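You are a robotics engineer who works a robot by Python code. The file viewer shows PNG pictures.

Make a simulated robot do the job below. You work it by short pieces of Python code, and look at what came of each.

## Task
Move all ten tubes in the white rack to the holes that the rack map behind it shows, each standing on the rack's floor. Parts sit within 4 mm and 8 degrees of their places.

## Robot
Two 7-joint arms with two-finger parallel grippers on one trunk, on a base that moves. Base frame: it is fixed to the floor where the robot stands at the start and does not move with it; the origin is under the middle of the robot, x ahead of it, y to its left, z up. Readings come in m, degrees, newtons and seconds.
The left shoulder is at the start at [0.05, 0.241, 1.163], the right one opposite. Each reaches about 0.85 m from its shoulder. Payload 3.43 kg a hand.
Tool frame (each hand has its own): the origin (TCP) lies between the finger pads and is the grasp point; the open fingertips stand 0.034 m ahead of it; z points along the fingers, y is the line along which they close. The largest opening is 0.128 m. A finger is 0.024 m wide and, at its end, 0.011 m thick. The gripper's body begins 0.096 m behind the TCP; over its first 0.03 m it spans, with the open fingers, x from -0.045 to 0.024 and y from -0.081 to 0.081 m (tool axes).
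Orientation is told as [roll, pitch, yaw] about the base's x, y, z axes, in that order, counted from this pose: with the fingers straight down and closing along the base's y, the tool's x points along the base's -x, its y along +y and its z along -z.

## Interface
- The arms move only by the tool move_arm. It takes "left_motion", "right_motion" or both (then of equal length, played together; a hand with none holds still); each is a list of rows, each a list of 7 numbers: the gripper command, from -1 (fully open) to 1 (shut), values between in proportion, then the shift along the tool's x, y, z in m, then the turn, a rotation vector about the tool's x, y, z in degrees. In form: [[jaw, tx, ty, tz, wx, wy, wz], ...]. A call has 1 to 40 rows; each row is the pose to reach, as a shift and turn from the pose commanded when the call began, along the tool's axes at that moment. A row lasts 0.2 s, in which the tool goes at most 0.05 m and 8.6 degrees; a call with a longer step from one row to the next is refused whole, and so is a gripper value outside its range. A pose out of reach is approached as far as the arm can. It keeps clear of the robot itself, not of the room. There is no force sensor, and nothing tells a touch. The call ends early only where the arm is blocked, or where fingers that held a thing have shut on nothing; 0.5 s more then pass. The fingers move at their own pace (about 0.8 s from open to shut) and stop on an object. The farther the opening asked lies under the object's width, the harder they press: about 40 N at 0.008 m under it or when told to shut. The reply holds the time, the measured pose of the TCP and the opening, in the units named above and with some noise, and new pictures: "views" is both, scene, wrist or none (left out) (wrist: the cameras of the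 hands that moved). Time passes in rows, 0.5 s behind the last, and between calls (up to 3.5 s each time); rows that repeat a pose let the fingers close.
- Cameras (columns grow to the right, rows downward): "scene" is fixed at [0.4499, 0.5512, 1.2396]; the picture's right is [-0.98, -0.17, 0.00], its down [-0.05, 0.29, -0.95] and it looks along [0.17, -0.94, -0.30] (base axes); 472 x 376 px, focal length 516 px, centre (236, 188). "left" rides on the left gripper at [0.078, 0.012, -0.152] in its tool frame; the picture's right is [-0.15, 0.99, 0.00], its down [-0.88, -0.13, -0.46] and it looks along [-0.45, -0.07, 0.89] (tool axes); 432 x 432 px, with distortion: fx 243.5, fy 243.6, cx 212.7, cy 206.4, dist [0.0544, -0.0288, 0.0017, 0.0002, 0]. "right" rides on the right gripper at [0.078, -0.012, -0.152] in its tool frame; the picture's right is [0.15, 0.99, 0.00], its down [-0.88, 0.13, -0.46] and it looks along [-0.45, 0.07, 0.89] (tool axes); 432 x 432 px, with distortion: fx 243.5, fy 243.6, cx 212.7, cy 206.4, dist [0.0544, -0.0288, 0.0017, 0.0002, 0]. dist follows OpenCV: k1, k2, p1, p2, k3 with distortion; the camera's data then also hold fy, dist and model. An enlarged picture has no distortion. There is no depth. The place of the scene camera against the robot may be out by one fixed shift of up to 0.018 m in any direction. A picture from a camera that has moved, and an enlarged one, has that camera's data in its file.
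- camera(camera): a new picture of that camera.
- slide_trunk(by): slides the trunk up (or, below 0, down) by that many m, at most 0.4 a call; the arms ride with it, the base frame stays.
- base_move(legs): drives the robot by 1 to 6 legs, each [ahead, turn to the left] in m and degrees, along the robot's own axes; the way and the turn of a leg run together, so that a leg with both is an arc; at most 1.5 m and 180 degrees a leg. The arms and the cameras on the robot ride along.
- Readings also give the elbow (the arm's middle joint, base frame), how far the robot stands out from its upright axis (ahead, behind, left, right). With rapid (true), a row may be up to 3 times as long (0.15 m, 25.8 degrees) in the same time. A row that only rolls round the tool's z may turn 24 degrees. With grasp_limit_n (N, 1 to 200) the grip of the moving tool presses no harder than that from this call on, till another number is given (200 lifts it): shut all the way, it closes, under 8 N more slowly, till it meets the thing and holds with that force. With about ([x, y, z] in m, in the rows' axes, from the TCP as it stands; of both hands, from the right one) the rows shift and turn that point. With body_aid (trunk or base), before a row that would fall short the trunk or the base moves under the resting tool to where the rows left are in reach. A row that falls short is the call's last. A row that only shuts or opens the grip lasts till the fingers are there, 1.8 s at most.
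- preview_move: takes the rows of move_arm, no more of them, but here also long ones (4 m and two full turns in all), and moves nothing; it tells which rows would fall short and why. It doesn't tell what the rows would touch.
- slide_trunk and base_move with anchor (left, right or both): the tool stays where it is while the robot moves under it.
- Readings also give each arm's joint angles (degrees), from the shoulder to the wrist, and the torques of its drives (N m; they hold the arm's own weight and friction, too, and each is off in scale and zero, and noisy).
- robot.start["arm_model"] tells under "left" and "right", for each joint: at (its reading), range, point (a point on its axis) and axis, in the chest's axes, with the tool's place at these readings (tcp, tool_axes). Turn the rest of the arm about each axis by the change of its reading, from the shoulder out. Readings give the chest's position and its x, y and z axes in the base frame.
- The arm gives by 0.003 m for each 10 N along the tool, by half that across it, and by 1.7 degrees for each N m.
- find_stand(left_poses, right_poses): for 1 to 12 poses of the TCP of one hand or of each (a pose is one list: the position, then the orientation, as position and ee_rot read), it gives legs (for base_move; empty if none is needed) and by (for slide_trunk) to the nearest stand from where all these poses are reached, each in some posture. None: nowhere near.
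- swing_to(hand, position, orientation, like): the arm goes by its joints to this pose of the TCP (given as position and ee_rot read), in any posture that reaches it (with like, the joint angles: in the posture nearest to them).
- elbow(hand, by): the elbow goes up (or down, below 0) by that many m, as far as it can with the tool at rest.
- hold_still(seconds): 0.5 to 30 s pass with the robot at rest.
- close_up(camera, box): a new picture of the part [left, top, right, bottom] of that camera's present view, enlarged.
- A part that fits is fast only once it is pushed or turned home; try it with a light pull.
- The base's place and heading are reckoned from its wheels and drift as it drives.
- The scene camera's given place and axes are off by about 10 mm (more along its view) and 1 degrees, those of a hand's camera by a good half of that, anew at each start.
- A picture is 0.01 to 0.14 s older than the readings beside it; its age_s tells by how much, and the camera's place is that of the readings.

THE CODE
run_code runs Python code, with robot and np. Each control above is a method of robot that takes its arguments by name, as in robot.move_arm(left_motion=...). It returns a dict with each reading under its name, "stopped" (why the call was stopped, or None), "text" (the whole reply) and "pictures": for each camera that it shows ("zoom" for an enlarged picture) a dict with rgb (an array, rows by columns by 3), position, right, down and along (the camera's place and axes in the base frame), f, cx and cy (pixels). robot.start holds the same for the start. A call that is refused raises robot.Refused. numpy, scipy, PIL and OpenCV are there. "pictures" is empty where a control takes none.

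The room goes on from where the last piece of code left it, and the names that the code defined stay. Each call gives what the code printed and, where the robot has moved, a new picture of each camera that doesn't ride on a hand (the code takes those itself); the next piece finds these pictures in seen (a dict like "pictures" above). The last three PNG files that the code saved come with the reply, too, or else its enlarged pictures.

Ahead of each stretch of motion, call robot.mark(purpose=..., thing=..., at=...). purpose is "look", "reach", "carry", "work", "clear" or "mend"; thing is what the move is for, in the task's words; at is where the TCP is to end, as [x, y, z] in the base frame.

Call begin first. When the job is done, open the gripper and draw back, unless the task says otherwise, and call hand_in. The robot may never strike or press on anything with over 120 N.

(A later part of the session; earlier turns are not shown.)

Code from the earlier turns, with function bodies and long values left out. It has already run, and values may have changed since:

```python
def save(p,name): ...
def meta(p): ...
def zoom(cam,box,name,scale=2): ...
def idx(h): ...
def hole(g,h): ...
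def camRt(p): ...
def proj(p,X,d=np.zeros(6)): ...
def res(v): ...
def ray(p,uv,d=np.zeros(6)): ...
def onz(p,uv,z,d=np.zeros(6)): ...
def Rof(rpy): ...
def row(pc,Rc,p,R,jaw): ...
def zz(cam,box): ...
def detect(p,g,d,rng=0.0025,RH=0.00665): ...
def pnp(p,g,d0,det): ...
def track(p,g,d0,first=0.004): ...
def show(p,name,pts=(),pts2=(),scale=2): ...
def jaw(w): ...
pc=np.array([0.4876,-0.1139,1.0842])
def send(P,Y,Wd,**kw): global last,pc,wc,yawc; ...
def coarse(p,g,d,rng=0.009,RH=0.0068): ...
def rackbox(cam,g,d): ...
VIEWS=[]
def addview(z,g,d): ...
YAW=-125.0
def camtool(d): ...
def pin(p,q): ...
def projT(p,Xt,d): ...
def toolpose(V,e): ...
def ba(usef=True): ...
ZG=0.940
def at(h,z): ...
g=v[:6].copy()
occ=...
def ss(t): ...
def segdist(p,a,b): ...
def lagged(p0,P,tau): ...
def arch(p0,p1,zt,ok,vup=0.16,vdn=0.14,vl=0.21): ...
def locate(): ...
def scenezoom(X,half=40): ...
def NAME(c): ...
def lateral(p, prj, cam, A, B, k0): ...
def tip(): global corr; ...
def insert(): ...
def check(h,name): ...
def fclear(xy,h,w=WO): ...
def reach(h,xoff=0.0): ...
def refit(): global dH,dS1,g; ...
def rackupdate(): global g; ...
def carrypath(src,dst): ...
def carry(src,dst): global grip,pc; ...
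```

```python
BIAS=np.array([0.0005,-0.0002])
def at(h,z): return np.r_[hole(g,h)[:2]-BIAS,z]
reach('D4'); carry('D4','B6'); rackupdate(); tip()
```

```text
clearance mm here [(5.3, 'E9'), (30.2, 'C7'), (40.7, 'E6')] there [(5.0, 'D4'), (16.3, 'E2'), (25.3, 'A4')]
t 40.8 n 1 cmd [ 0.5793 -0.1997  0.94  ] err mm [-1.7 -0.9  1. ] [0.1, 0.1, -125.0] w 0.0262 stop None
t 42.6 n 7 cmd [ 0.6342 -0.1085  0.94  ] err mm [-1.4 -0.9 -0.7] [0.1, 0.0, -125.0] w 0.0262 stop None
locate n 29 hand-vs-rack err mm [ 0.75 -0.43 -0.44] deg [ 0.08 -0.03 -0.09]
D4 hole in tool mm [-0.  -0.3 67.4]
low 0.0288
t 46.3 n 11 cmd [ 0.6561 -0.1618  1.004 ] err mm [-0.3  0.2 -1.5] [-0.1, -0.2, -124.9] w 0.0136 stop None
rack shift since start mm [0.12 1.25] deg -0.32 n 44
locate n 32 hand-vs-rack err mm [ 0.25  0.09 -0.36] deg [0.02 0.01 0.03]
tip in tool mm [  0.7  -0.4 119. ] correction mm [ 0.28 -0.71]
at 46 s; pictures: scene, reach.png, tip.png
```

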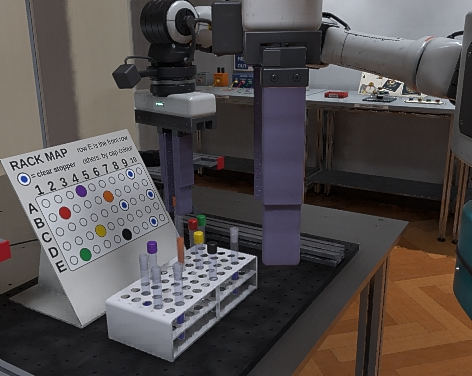

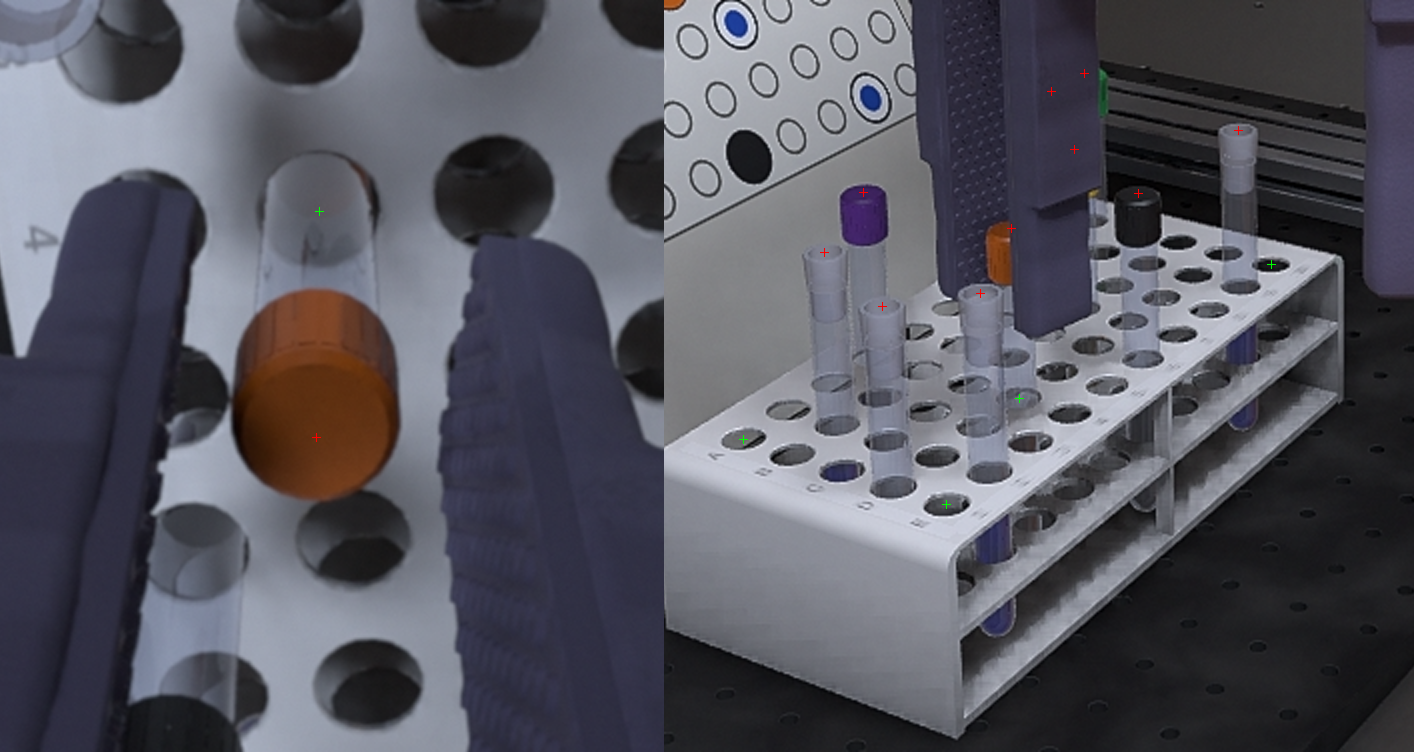

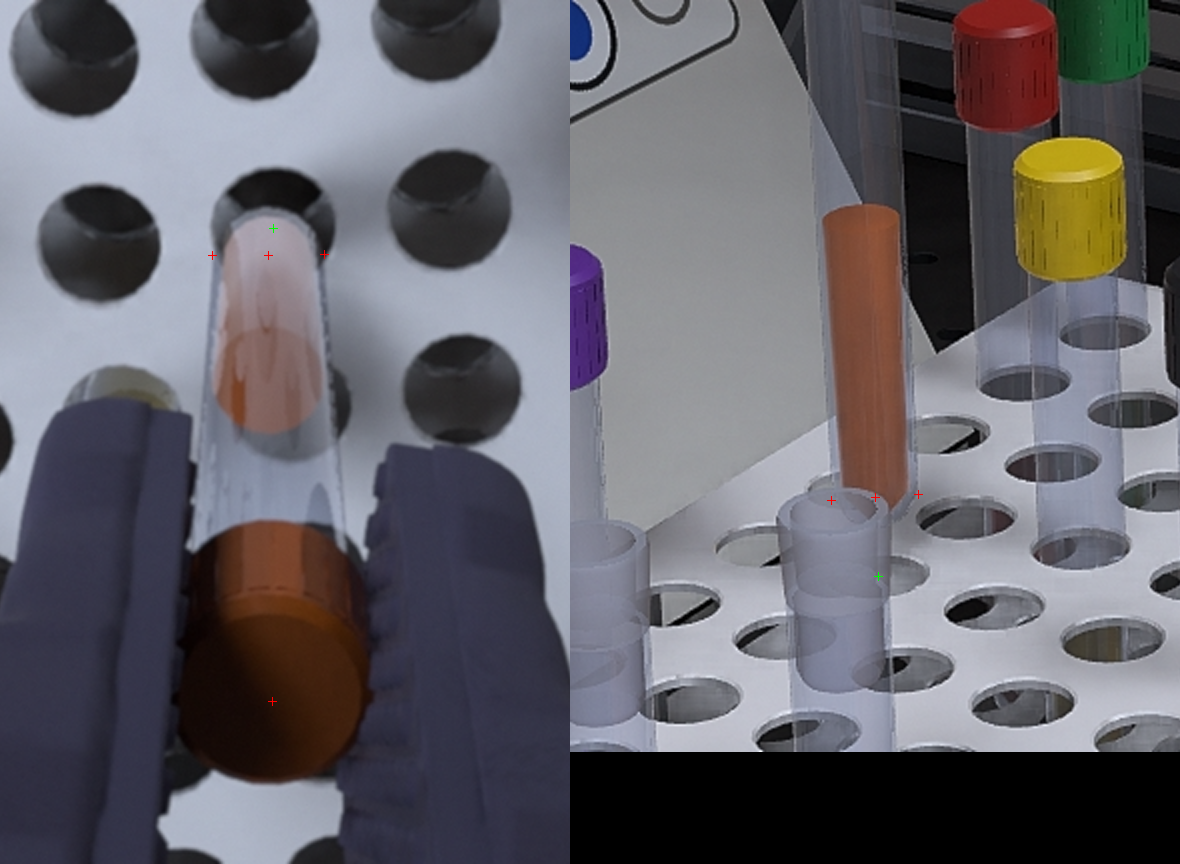

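```python
insert(); rackupdate()
```

```text
t 48.2 n 7 cmd [ 0.6564 -0.1625  0.94  ] err mm [-0.2 -0.6 -0.6] [0.1, 0.0, -124.9] w 0.0136 stop None
torques [14.11, -1.84, 8.32, -1.22, -0.08, 0.08, -0.05] [13.41, -1.08, 8.31, -0.47, -0.03, 0.09, -0.1]
locate n 28 hand-vs-rack err mm [-0.13  0.36 -0.37] deg [ 0.01 -0.04  0.03]
B6 hole in tool mm [ 0.7  0.  67.4]
rack shift since start mm [0.11 1.24] deg -0.32 n 42
at 48 s; pictures: scene, ins.png
```

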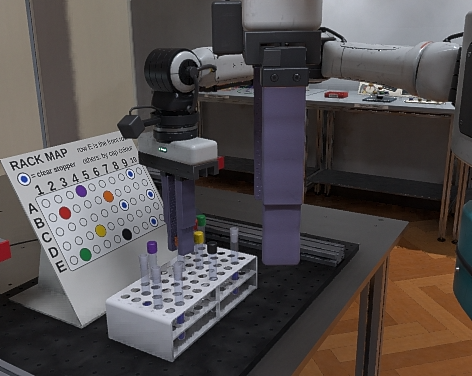

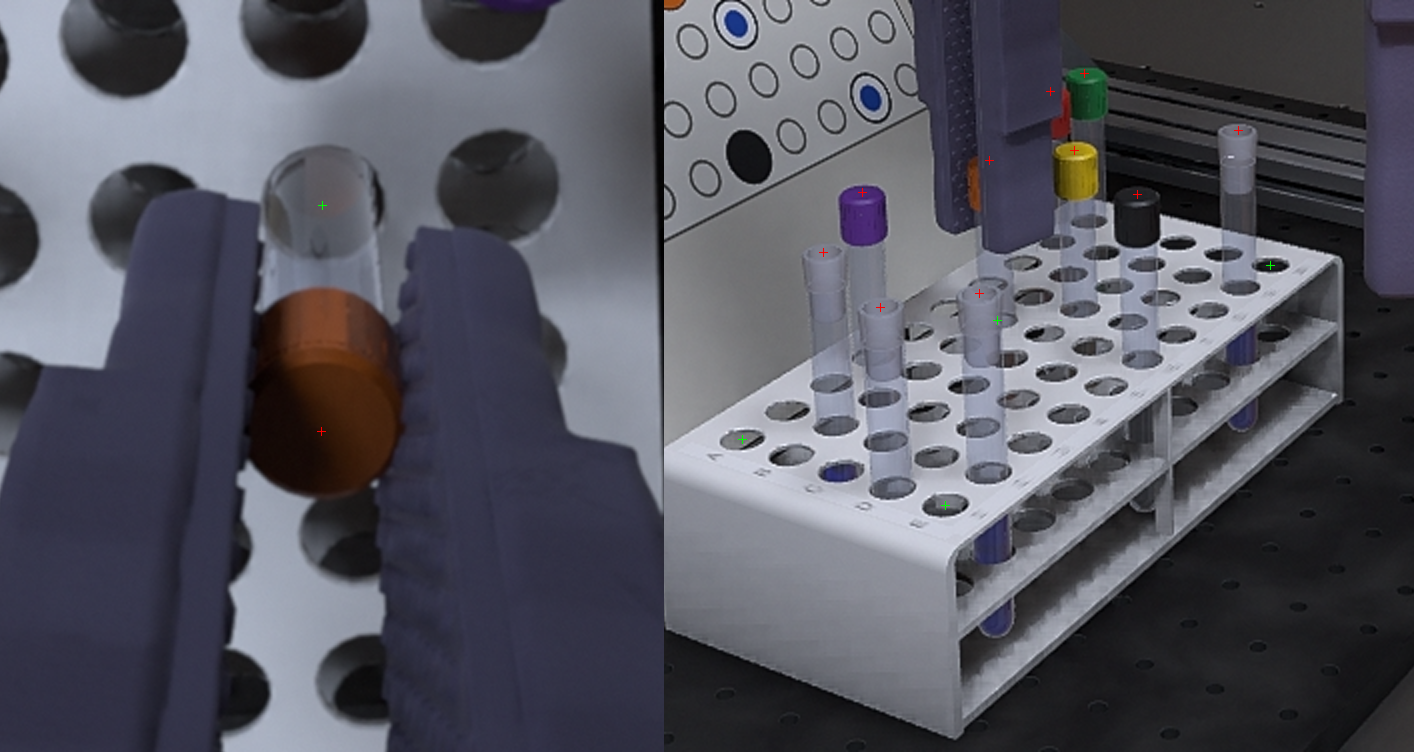

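```python
reach('C7',-0.0005); carry('C7','D4'); rackupdate(); tip()
```

```text
clearance mm here [(4.3, 'C7'), (5.2, 'B6'), (25.0, 'E6')] there [(5.0, 'C7'), (5.8, 'B6'), (10.3, 'E6')]
t 49.0 n 1 cmd [ 0.6564 -0.1625  0.94  ] err mm [-0.2 -0.6 -0.6] [0.1, 0.0, -124.9] w 0.0255 stop None
t 51.3 n 9 cmd [ 0.6301 -0.1745  0.94  ] err mm [-0.9 -0.5  0.1] [0.1, -0.1, -124.9] w 0.0255 stop None
locate n 31 hand-vs-rack err mm [ 0.21 -0.03  0.37] deg [-0.03  0.01  0.01]
C7 hole in tool mm [ 0.6  0.3 68.2]
low 0.025
t 55.0 n 11 cmd [ 0.6341 -0.1085  1.004 ] err mm [ 0.   0.2 -2.3] [0.1, -0.1, -125.0] w 0.0137 stop None
rack shift since start mm [0.09 1.16] deg -0.32 n 39
locate n 30 hand-vs-rack err mm [ 0.3   0.58 -0.21] deg [-0.03 -0.04 -0.02]
tip in tool mm [ -0.6   0.7 119. ] correction mm [0.12 0.47]
at 55 s; pictures: scene, reach.png, tip.png
```

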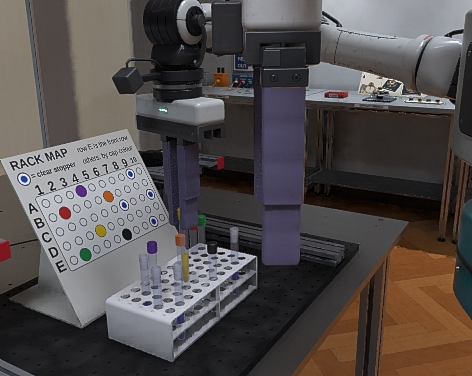

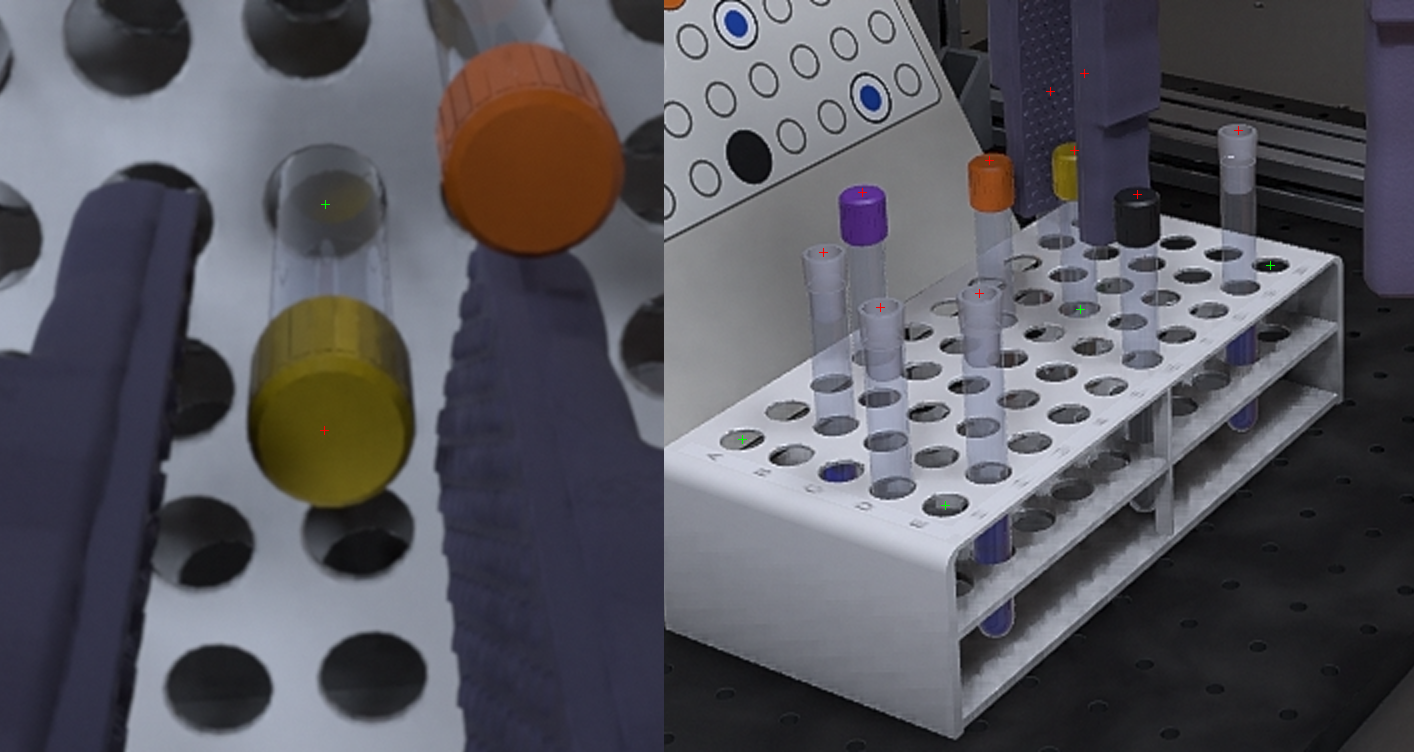

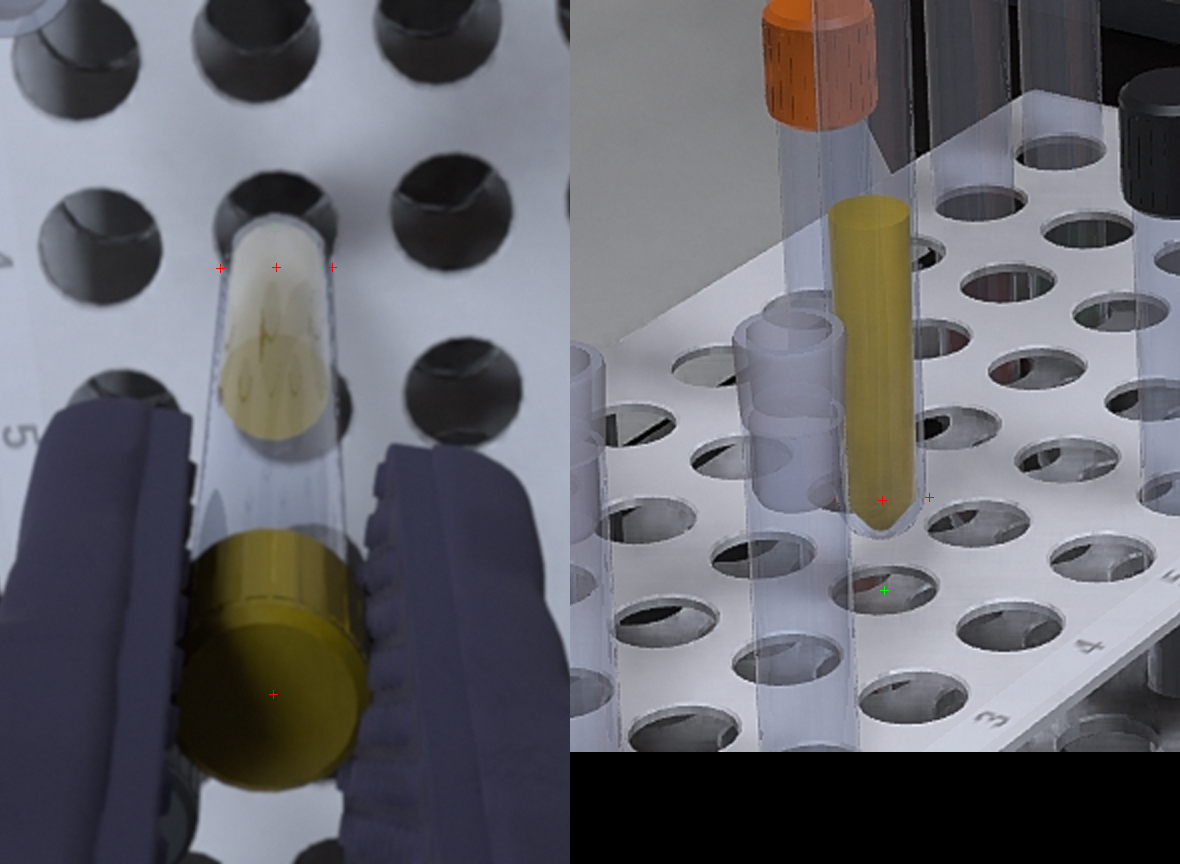

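```python
insert(); rackupdate()
```

```text
t 56.9 n 7 cmd [ 0.6342 -0.108   0.94  ] err mm [-0.4 -0.8  0.7] [0.0, 0.0, -125.0] w 0.0137 stop None
torques [13.93, -0.37, 9.01, -1.03, 0.06, -0.08, -0.11] [14.08, -0.74, 8.62, -0.22, 0.03, 0.11, -0.1]
locate n 23 hand-vs-rack err mm [ 0.57 -0.09  0.05] deg [ 0.08 -0.03 -0.06]
D4 hole in tool mm [-0.3  0.2 67.9]
rack shift since start mm [0.12 1.25] deg -0.34 n 34
at 57 s; pictures: scene, ins.png
```

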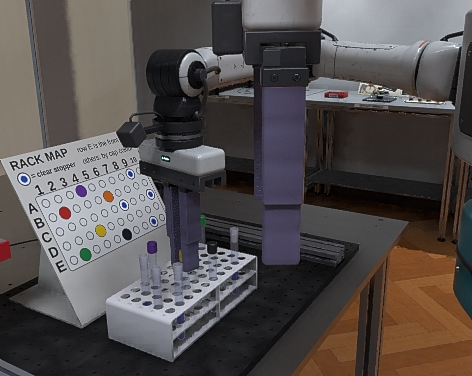

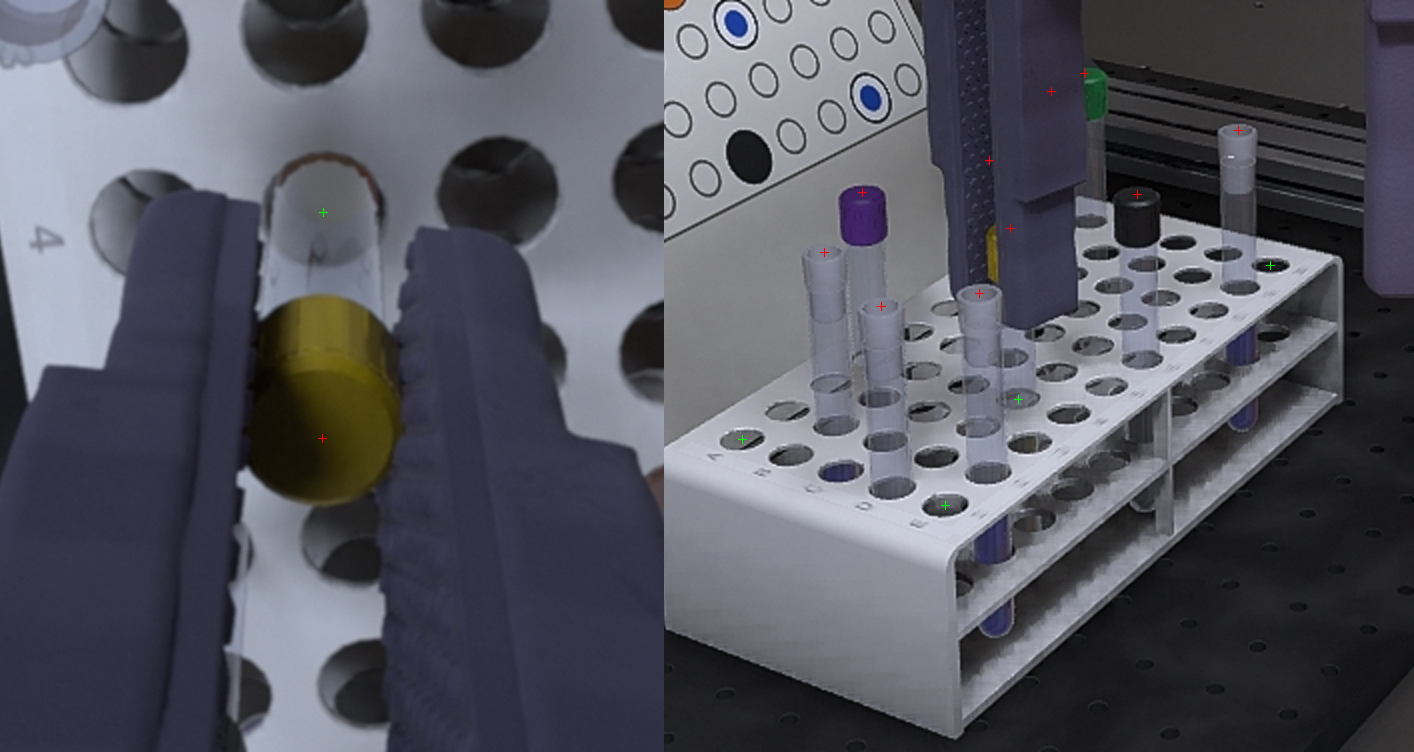

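```python
reach('B2'); carry('B2','C10'); rackupdate(); tip()
```

```text
clearance mm here [(4.8, 'D4'), (16.4, 'E2'), (22.9, 'B6')] there [(5.0, 'B2'), (10.3, 'D1'), (16.3, 'A4')]
t 57.4 n 1 cmd [ 0.6342 -0.108   0.94  ] err mm [-0.4 -0.9  0.7] [0.0, 0.0, -125.0] w 0.0257 stop None
t 59.7 n 9 cmd [ 0.6861 -0.0827  0.94  ] err mm [-0.6  0.1 -0.4] [0.0, 0.0, -125.0] w 0.0257 stop None
locate n 18 hand-vs-rack err mm [0.72 0.14 0.38] deg [ 0.11 -0.07  0.  ]
B2 hole in tool mm [-0.6  0.  68.2]
high 0.0098
t 63.9 n 13 cmd [ 0.608 -0.233  1.004] err mm [-1.6 -1.6 -0.3] [0.1, 0.1, -124.9] w 0.012 stop None
rack shift since start mm [0.12 1.26] deg -0.32 n 43
locate n 30 hand-vs-rack err mm [-0.58 -0.32  0.07] deg [-0.01  0.01  0.03]
tip in tool mm [ -0.9   0.3 119. ] correction mm [1.45 1.06]
at 64 s; pictures: scene, reach.png, tip.png
```

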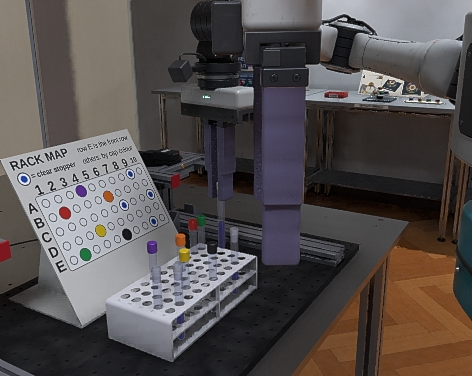

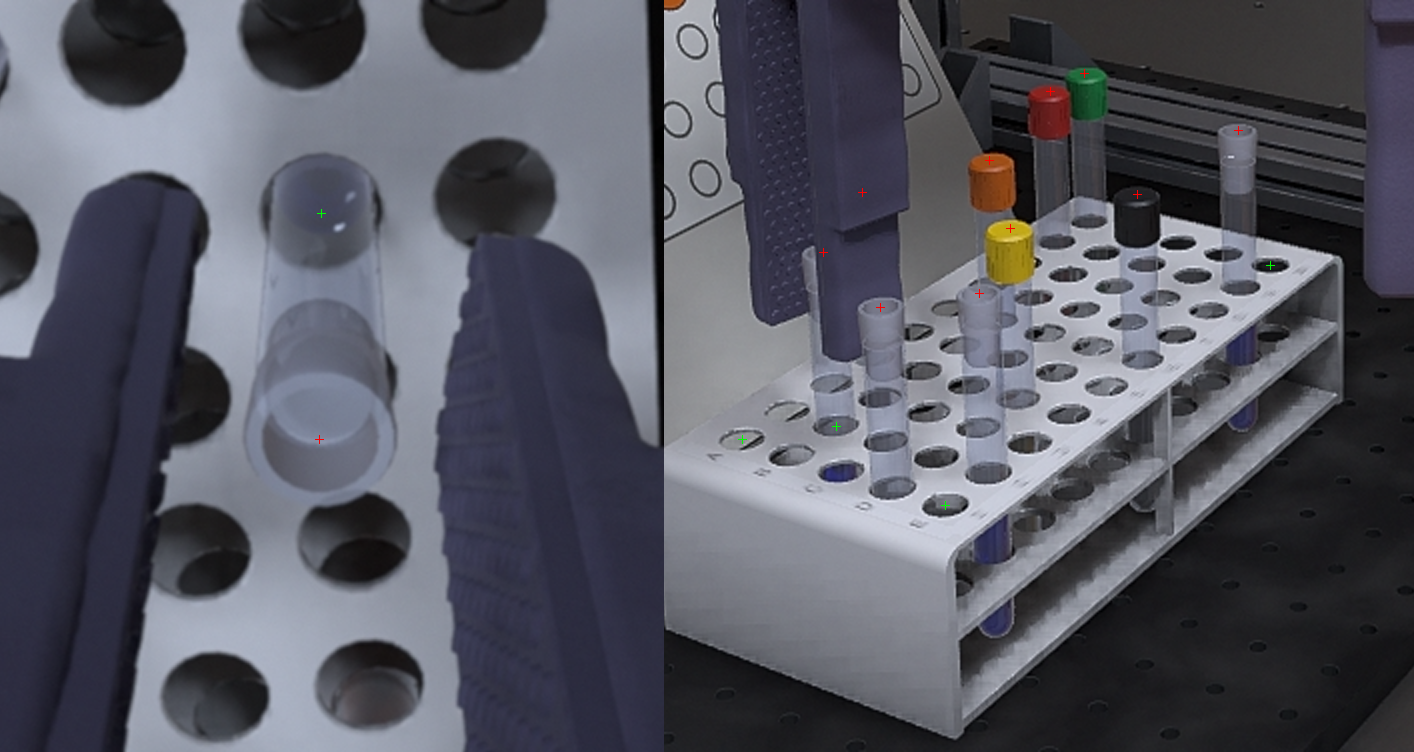

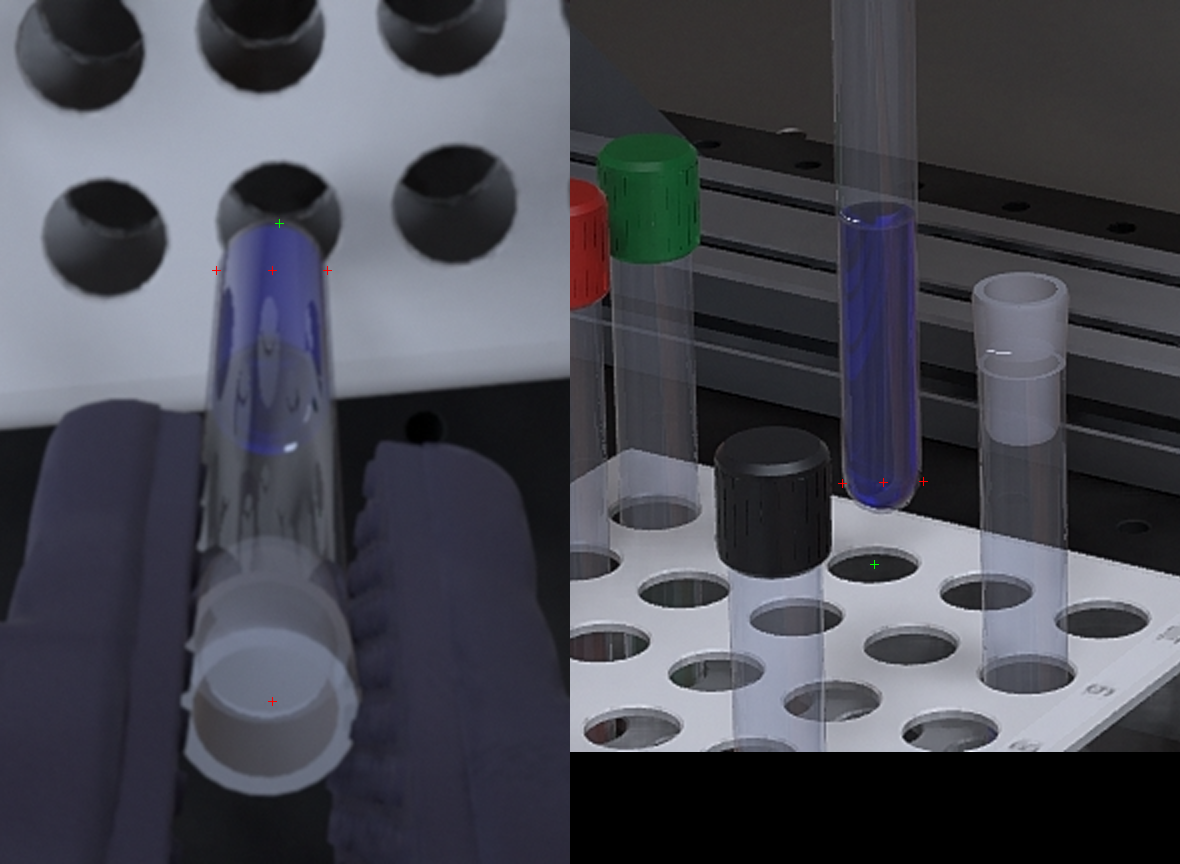

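```python
insert(); rackupdate()
```

```text
t 65.6 n 7 cmd [ 0.6094 -0.2319  0.94  ] err mm [-0.4  1.  -0.6] [0.0, 0.0, -125.0] w 0.012 stop None
torques [10.46, -2.0, 8.01, -0.55, -0.06, -0.14, -0.05] [10.93, -0.69, 8.03, -0.04, -0.06, -0.02, -0.08]
locate n 25 hand-vs-rack err mm [0.26 0.05 0.08] deg [0.   0.   0.01]
C10 hole in tool mm [-1.7 -0.2 67.9]
rack shift since start mm [0.13 1.26] deg -0.33 n 40
at 66 s; pictures: scene, ins.png
```

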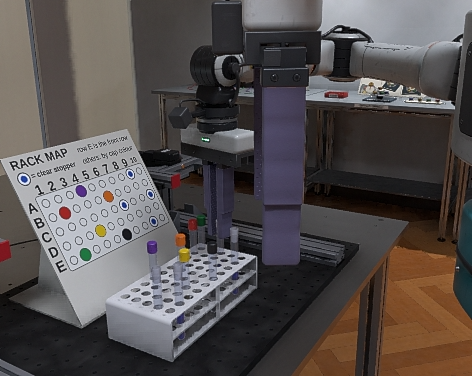

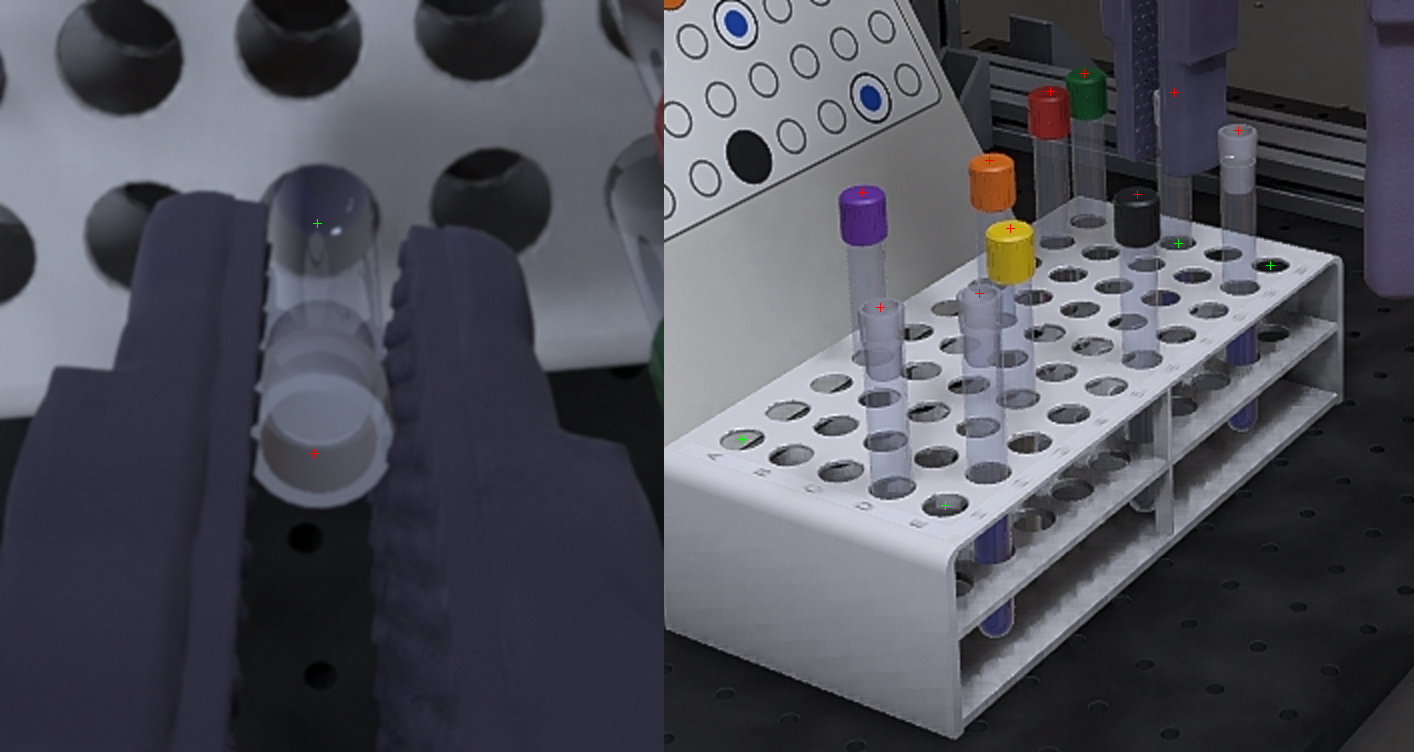

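```python
xy=(at('A9',ZG)+Rof([0,0,YAW])@[0.004,0,0])[:2]; print('closed clearance to green',fclear(xy,'A10',0.0136))
reach('A9',0.004)
```

```text
closed clearance to green 0.004310999973821965
clearance mm here [(5.5, 'C10'), (5.6, 'A10'), (10.3, 'A9')] there [(5.0, 'A9'), (6.3, 'A10'), (15.2, 'C10')]
t 66.4 n 1 cmd [ 0.6094 -0.2319  0.94  ] err mm [-0.4  0.9 -0.6] [0.0, 0.0, -125.0] w 0.0265 stop None
t 68.8 n 10 cmd [ 0.6545 -0.224   0.94  ] err mm [-1.2 -0.1 -0.1] [0.0, 0.0, -125.0] w 0.0265 stop None
locate n 31 hand-vs-rack err mm [0.09 0.52 0.14] deg [ 0.06 -0.01 -0.04]
A9 hole in tool mm [-4.4  0.8 67.9]
at 69 s; pictures: scene, reach.png
```

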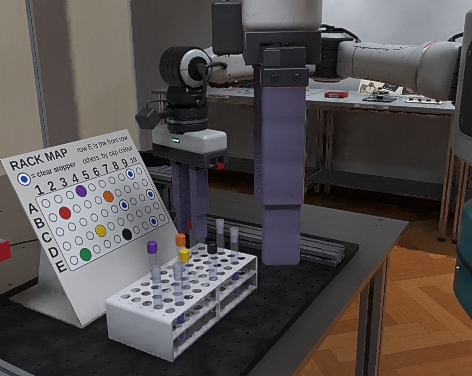

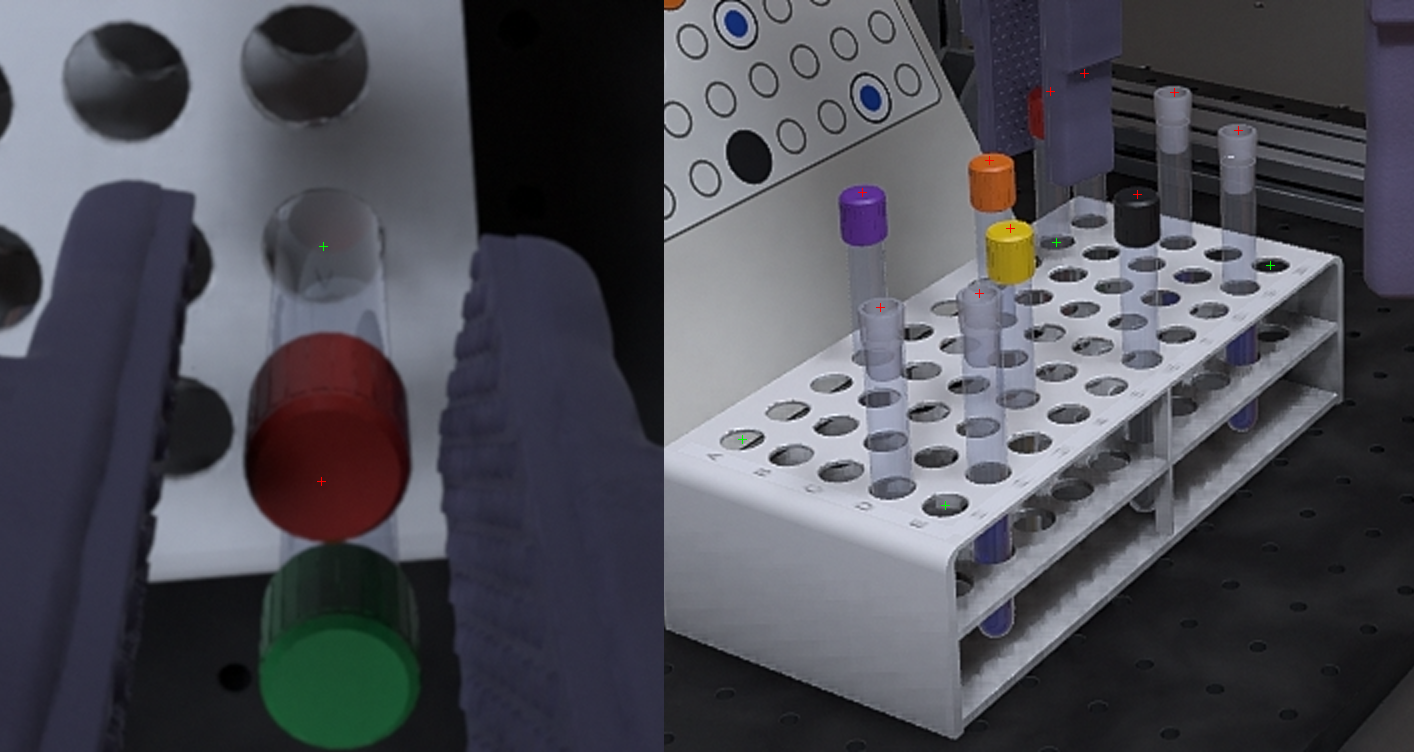

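```python
carry('A9','B2'); rackupdate(); tip()
```

```text
high 0.0111
t 74.0 n 14 cmd [ 0.6884 -0.0794  1.004 ] err mm [ 0.2 -0.2 -1.3] [0.0, 0.0, -125.0] w 0.0136 stop None
rack shift since start mm [0.08 1.35] deg -0.35 n 42
locate n 19 hand-vs-rack err mm [0.82 0.52 0.11] deg [ 0.01 -0.   -0.02]
tip in tool mm [ -4.1   0.  119. ] correction mm [-0.31 -0.54]
at 74 s; pictures: scene, tip.png
```

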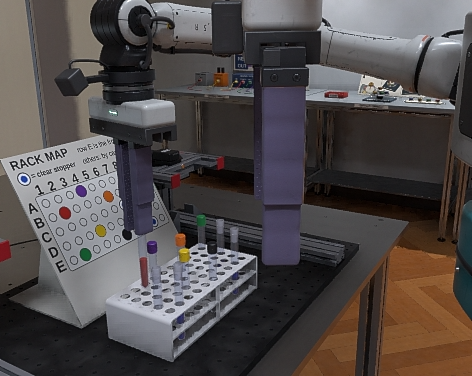

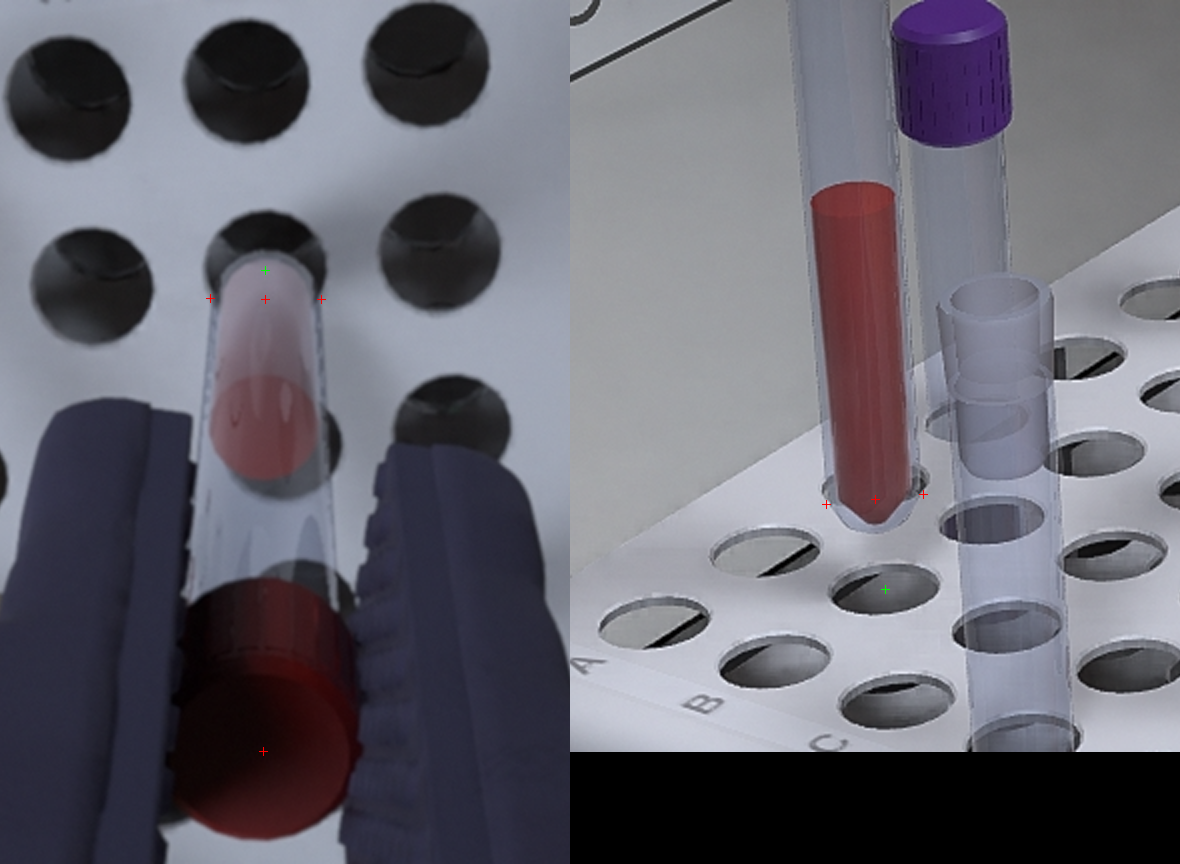

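```python
insert(); rackupdate()
```

```text
t 75.8 n 7 cmd [ 0.6881 -0.08    0.94  ] err mm [-1.7 -0.2 -0.1] [0.0, 0.0, -125.0] w 0.0136 stop None
torques [15.64, -0.18, 8.49, -1.11, -0.01, -0.01, -0.09] [15.74, -0.8, 8.25, -0.42, -0.05, -0.1, -0.08]
locate n 12 hand-vs-rack err mm [ 0.51 -0.13  0.17] deg [ 0.06 -0.05 -0.05]
B2 hole in tool mm [-3.5 -0.1 68. ]
rack shift since start mm [-0.09  1.25] deg -0.3 n 41
at 76 s; pictures: scene, ins.png
```

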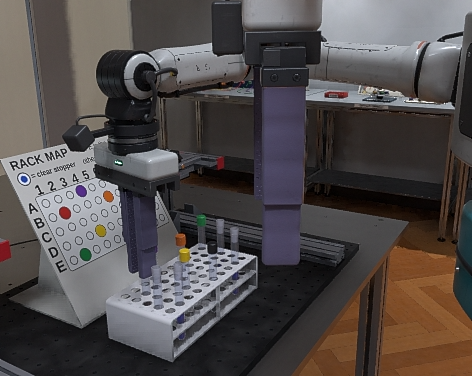

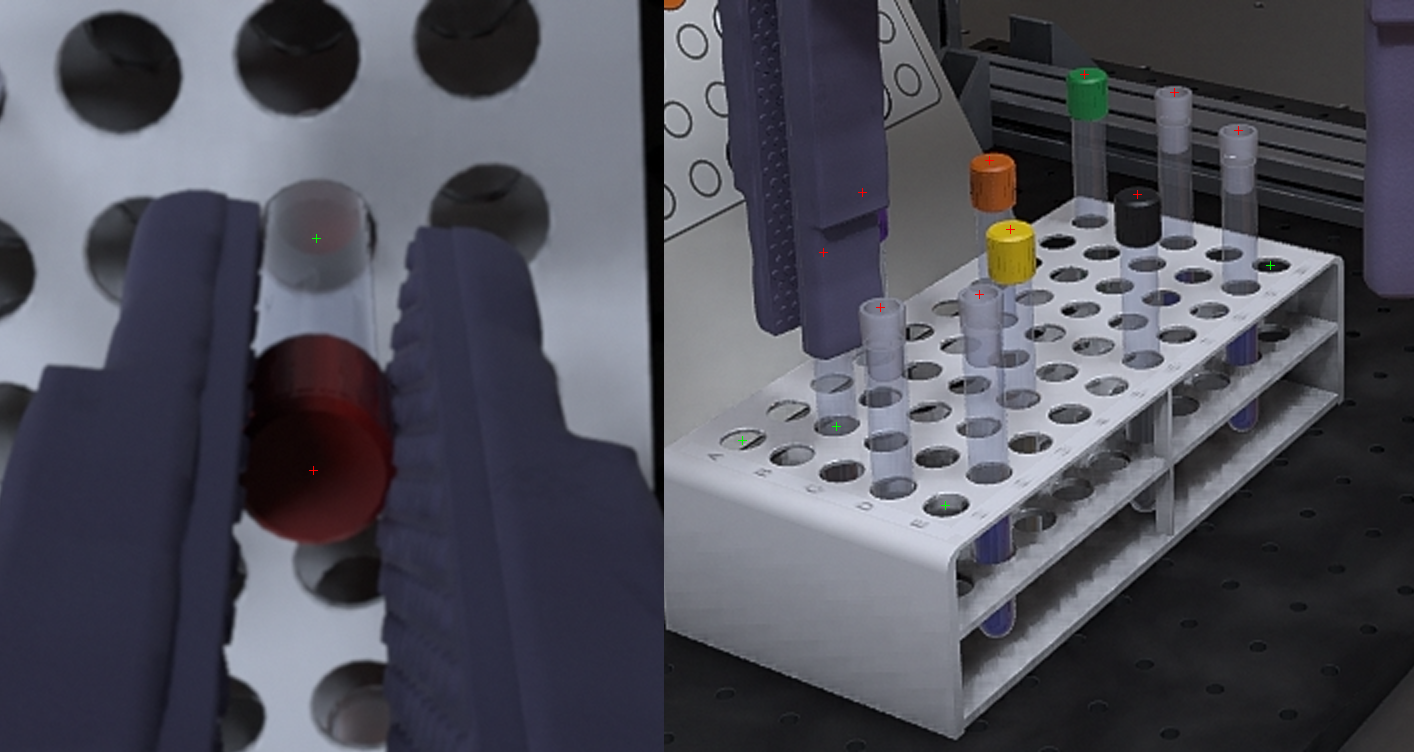

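```python
reach('E2',-0.0015)
```

```text
clearance mm here [(5.2, 'B2'), (10.5, 'D1'), (19.7, 'A4')] there [(5.0, 'E2'), (6.8, 'D1'), (14.8, 'D4')]
t 76.6 n 1 cmd [ 0.6881 -0.08    0.94  ] err mm [-1.8 -0.1 -0.2] [0.0, 0.0, -125.0] w 0.0255 stop None
t 79.0 n 10 cmd [ 0.6298 -0.063   0.94  ] err mm [ 0.1 -0.7 -0.8] [0.0, -0.1, -125.0] w 0.0255 stop None
locate n 21 hand-vs-rack err mm [ 0.67 -0.43  0.47] deg [ 0.21  0.03 -0.01]
E2 hole in tool mm [ 1.4 -0.1 68.3]
at 79 s; pictures: scene, reach.png
```

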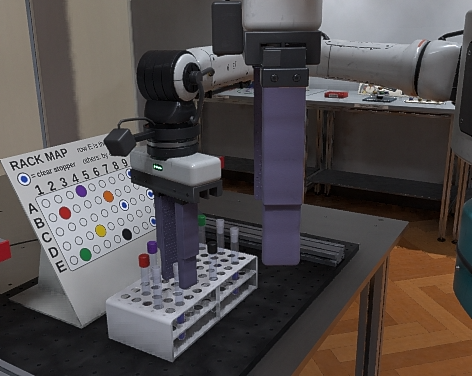

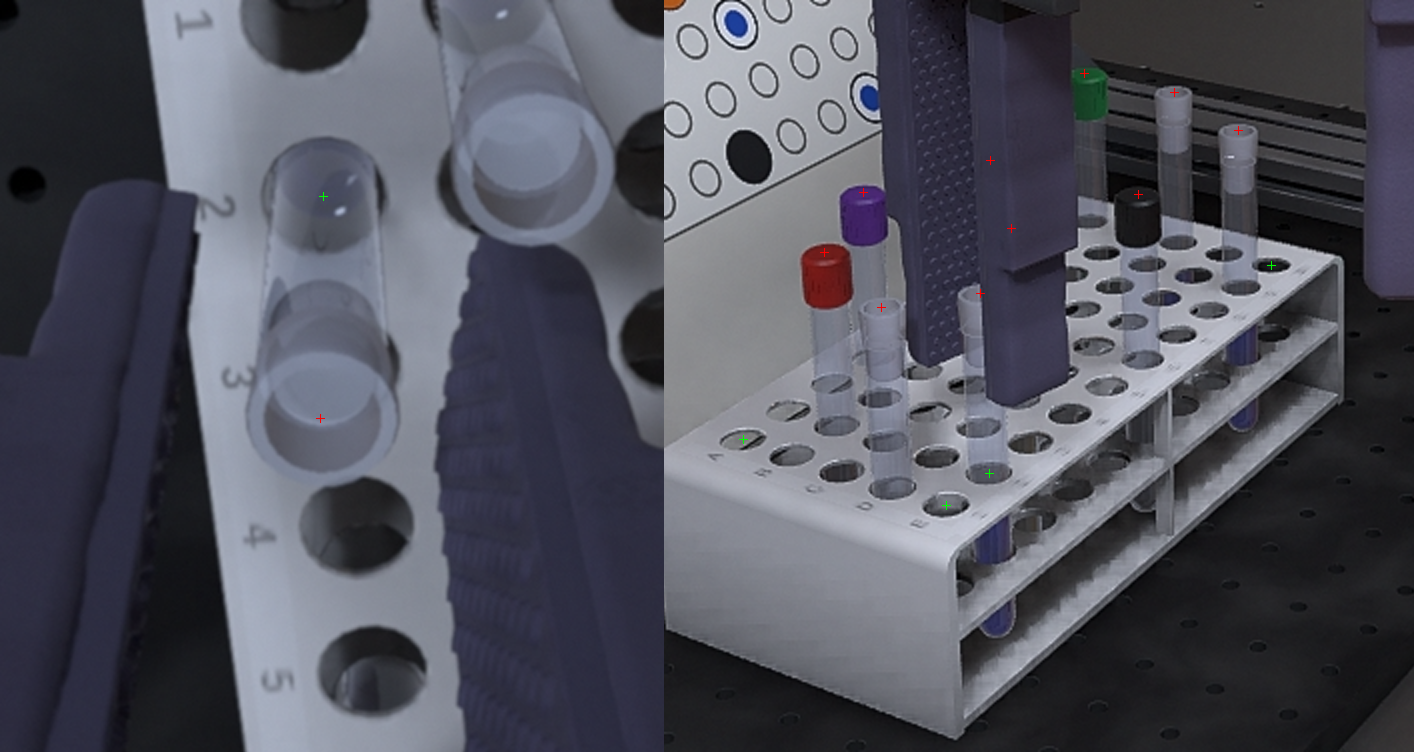

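```python
carry('E2','C7'); rackupdate(); tip()
```

```text
high 0.0037
t 83.4 n 13 cmd [ 0.6293 -0.1753  1.004 ] err mm [-0.3  0.1 -1.1] [0.0, -0.1, -125.0] w 0.0122 stop None
rack shift since start mm [-0.08  1.25] deg -0.29 n 39
locate n 34 hand-vs-rack err mm [ 0.14 -0.02 -0.19] deg [0.02 0.01 0.02]
tip in tool mm [  1.4  -0.2 119. ] correction mm [ 0.6  -0.22]
at 83 s; pictures: scene, tip.png
```

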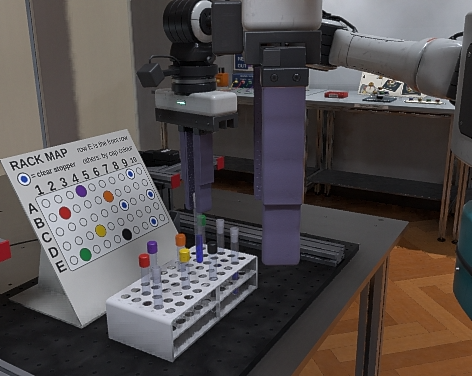

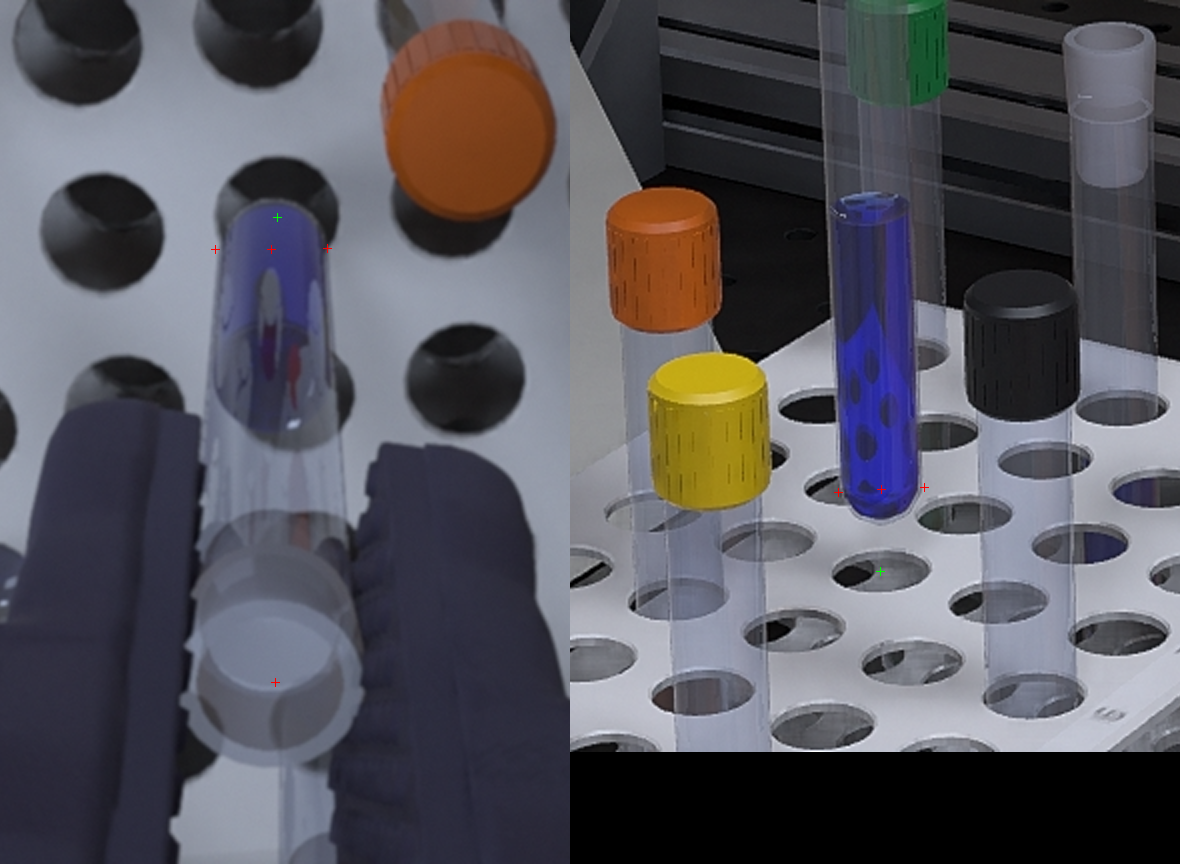

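```python
insert(); rackupdate()
```

```text
t 85.2 n 7 cmd [ 0.6299 -0.1755  0.94  ] err mm [-0.8  0.3  1.1] [0.0, -0.1, -125.0] w 0.0122 stop None
torques [12.54, -2.16, 8.6, -1.3, -0.08, -0.07, -0.08] [11.98, -0.21, 8.24, -0.48, -0.11, -0.17, -0.13]
locate n 26 hand-vs-rack err mm [0.41 0.15 0.3 ] deg [ 0.04  0.02 -0.06]
C7 hole in tool mm [ 1.1 -0.3 68.1]
rack shift since start mm [-0.07  1.24] deg -0.29 n 40
at 85 s; pictures: scene, ins.png
```

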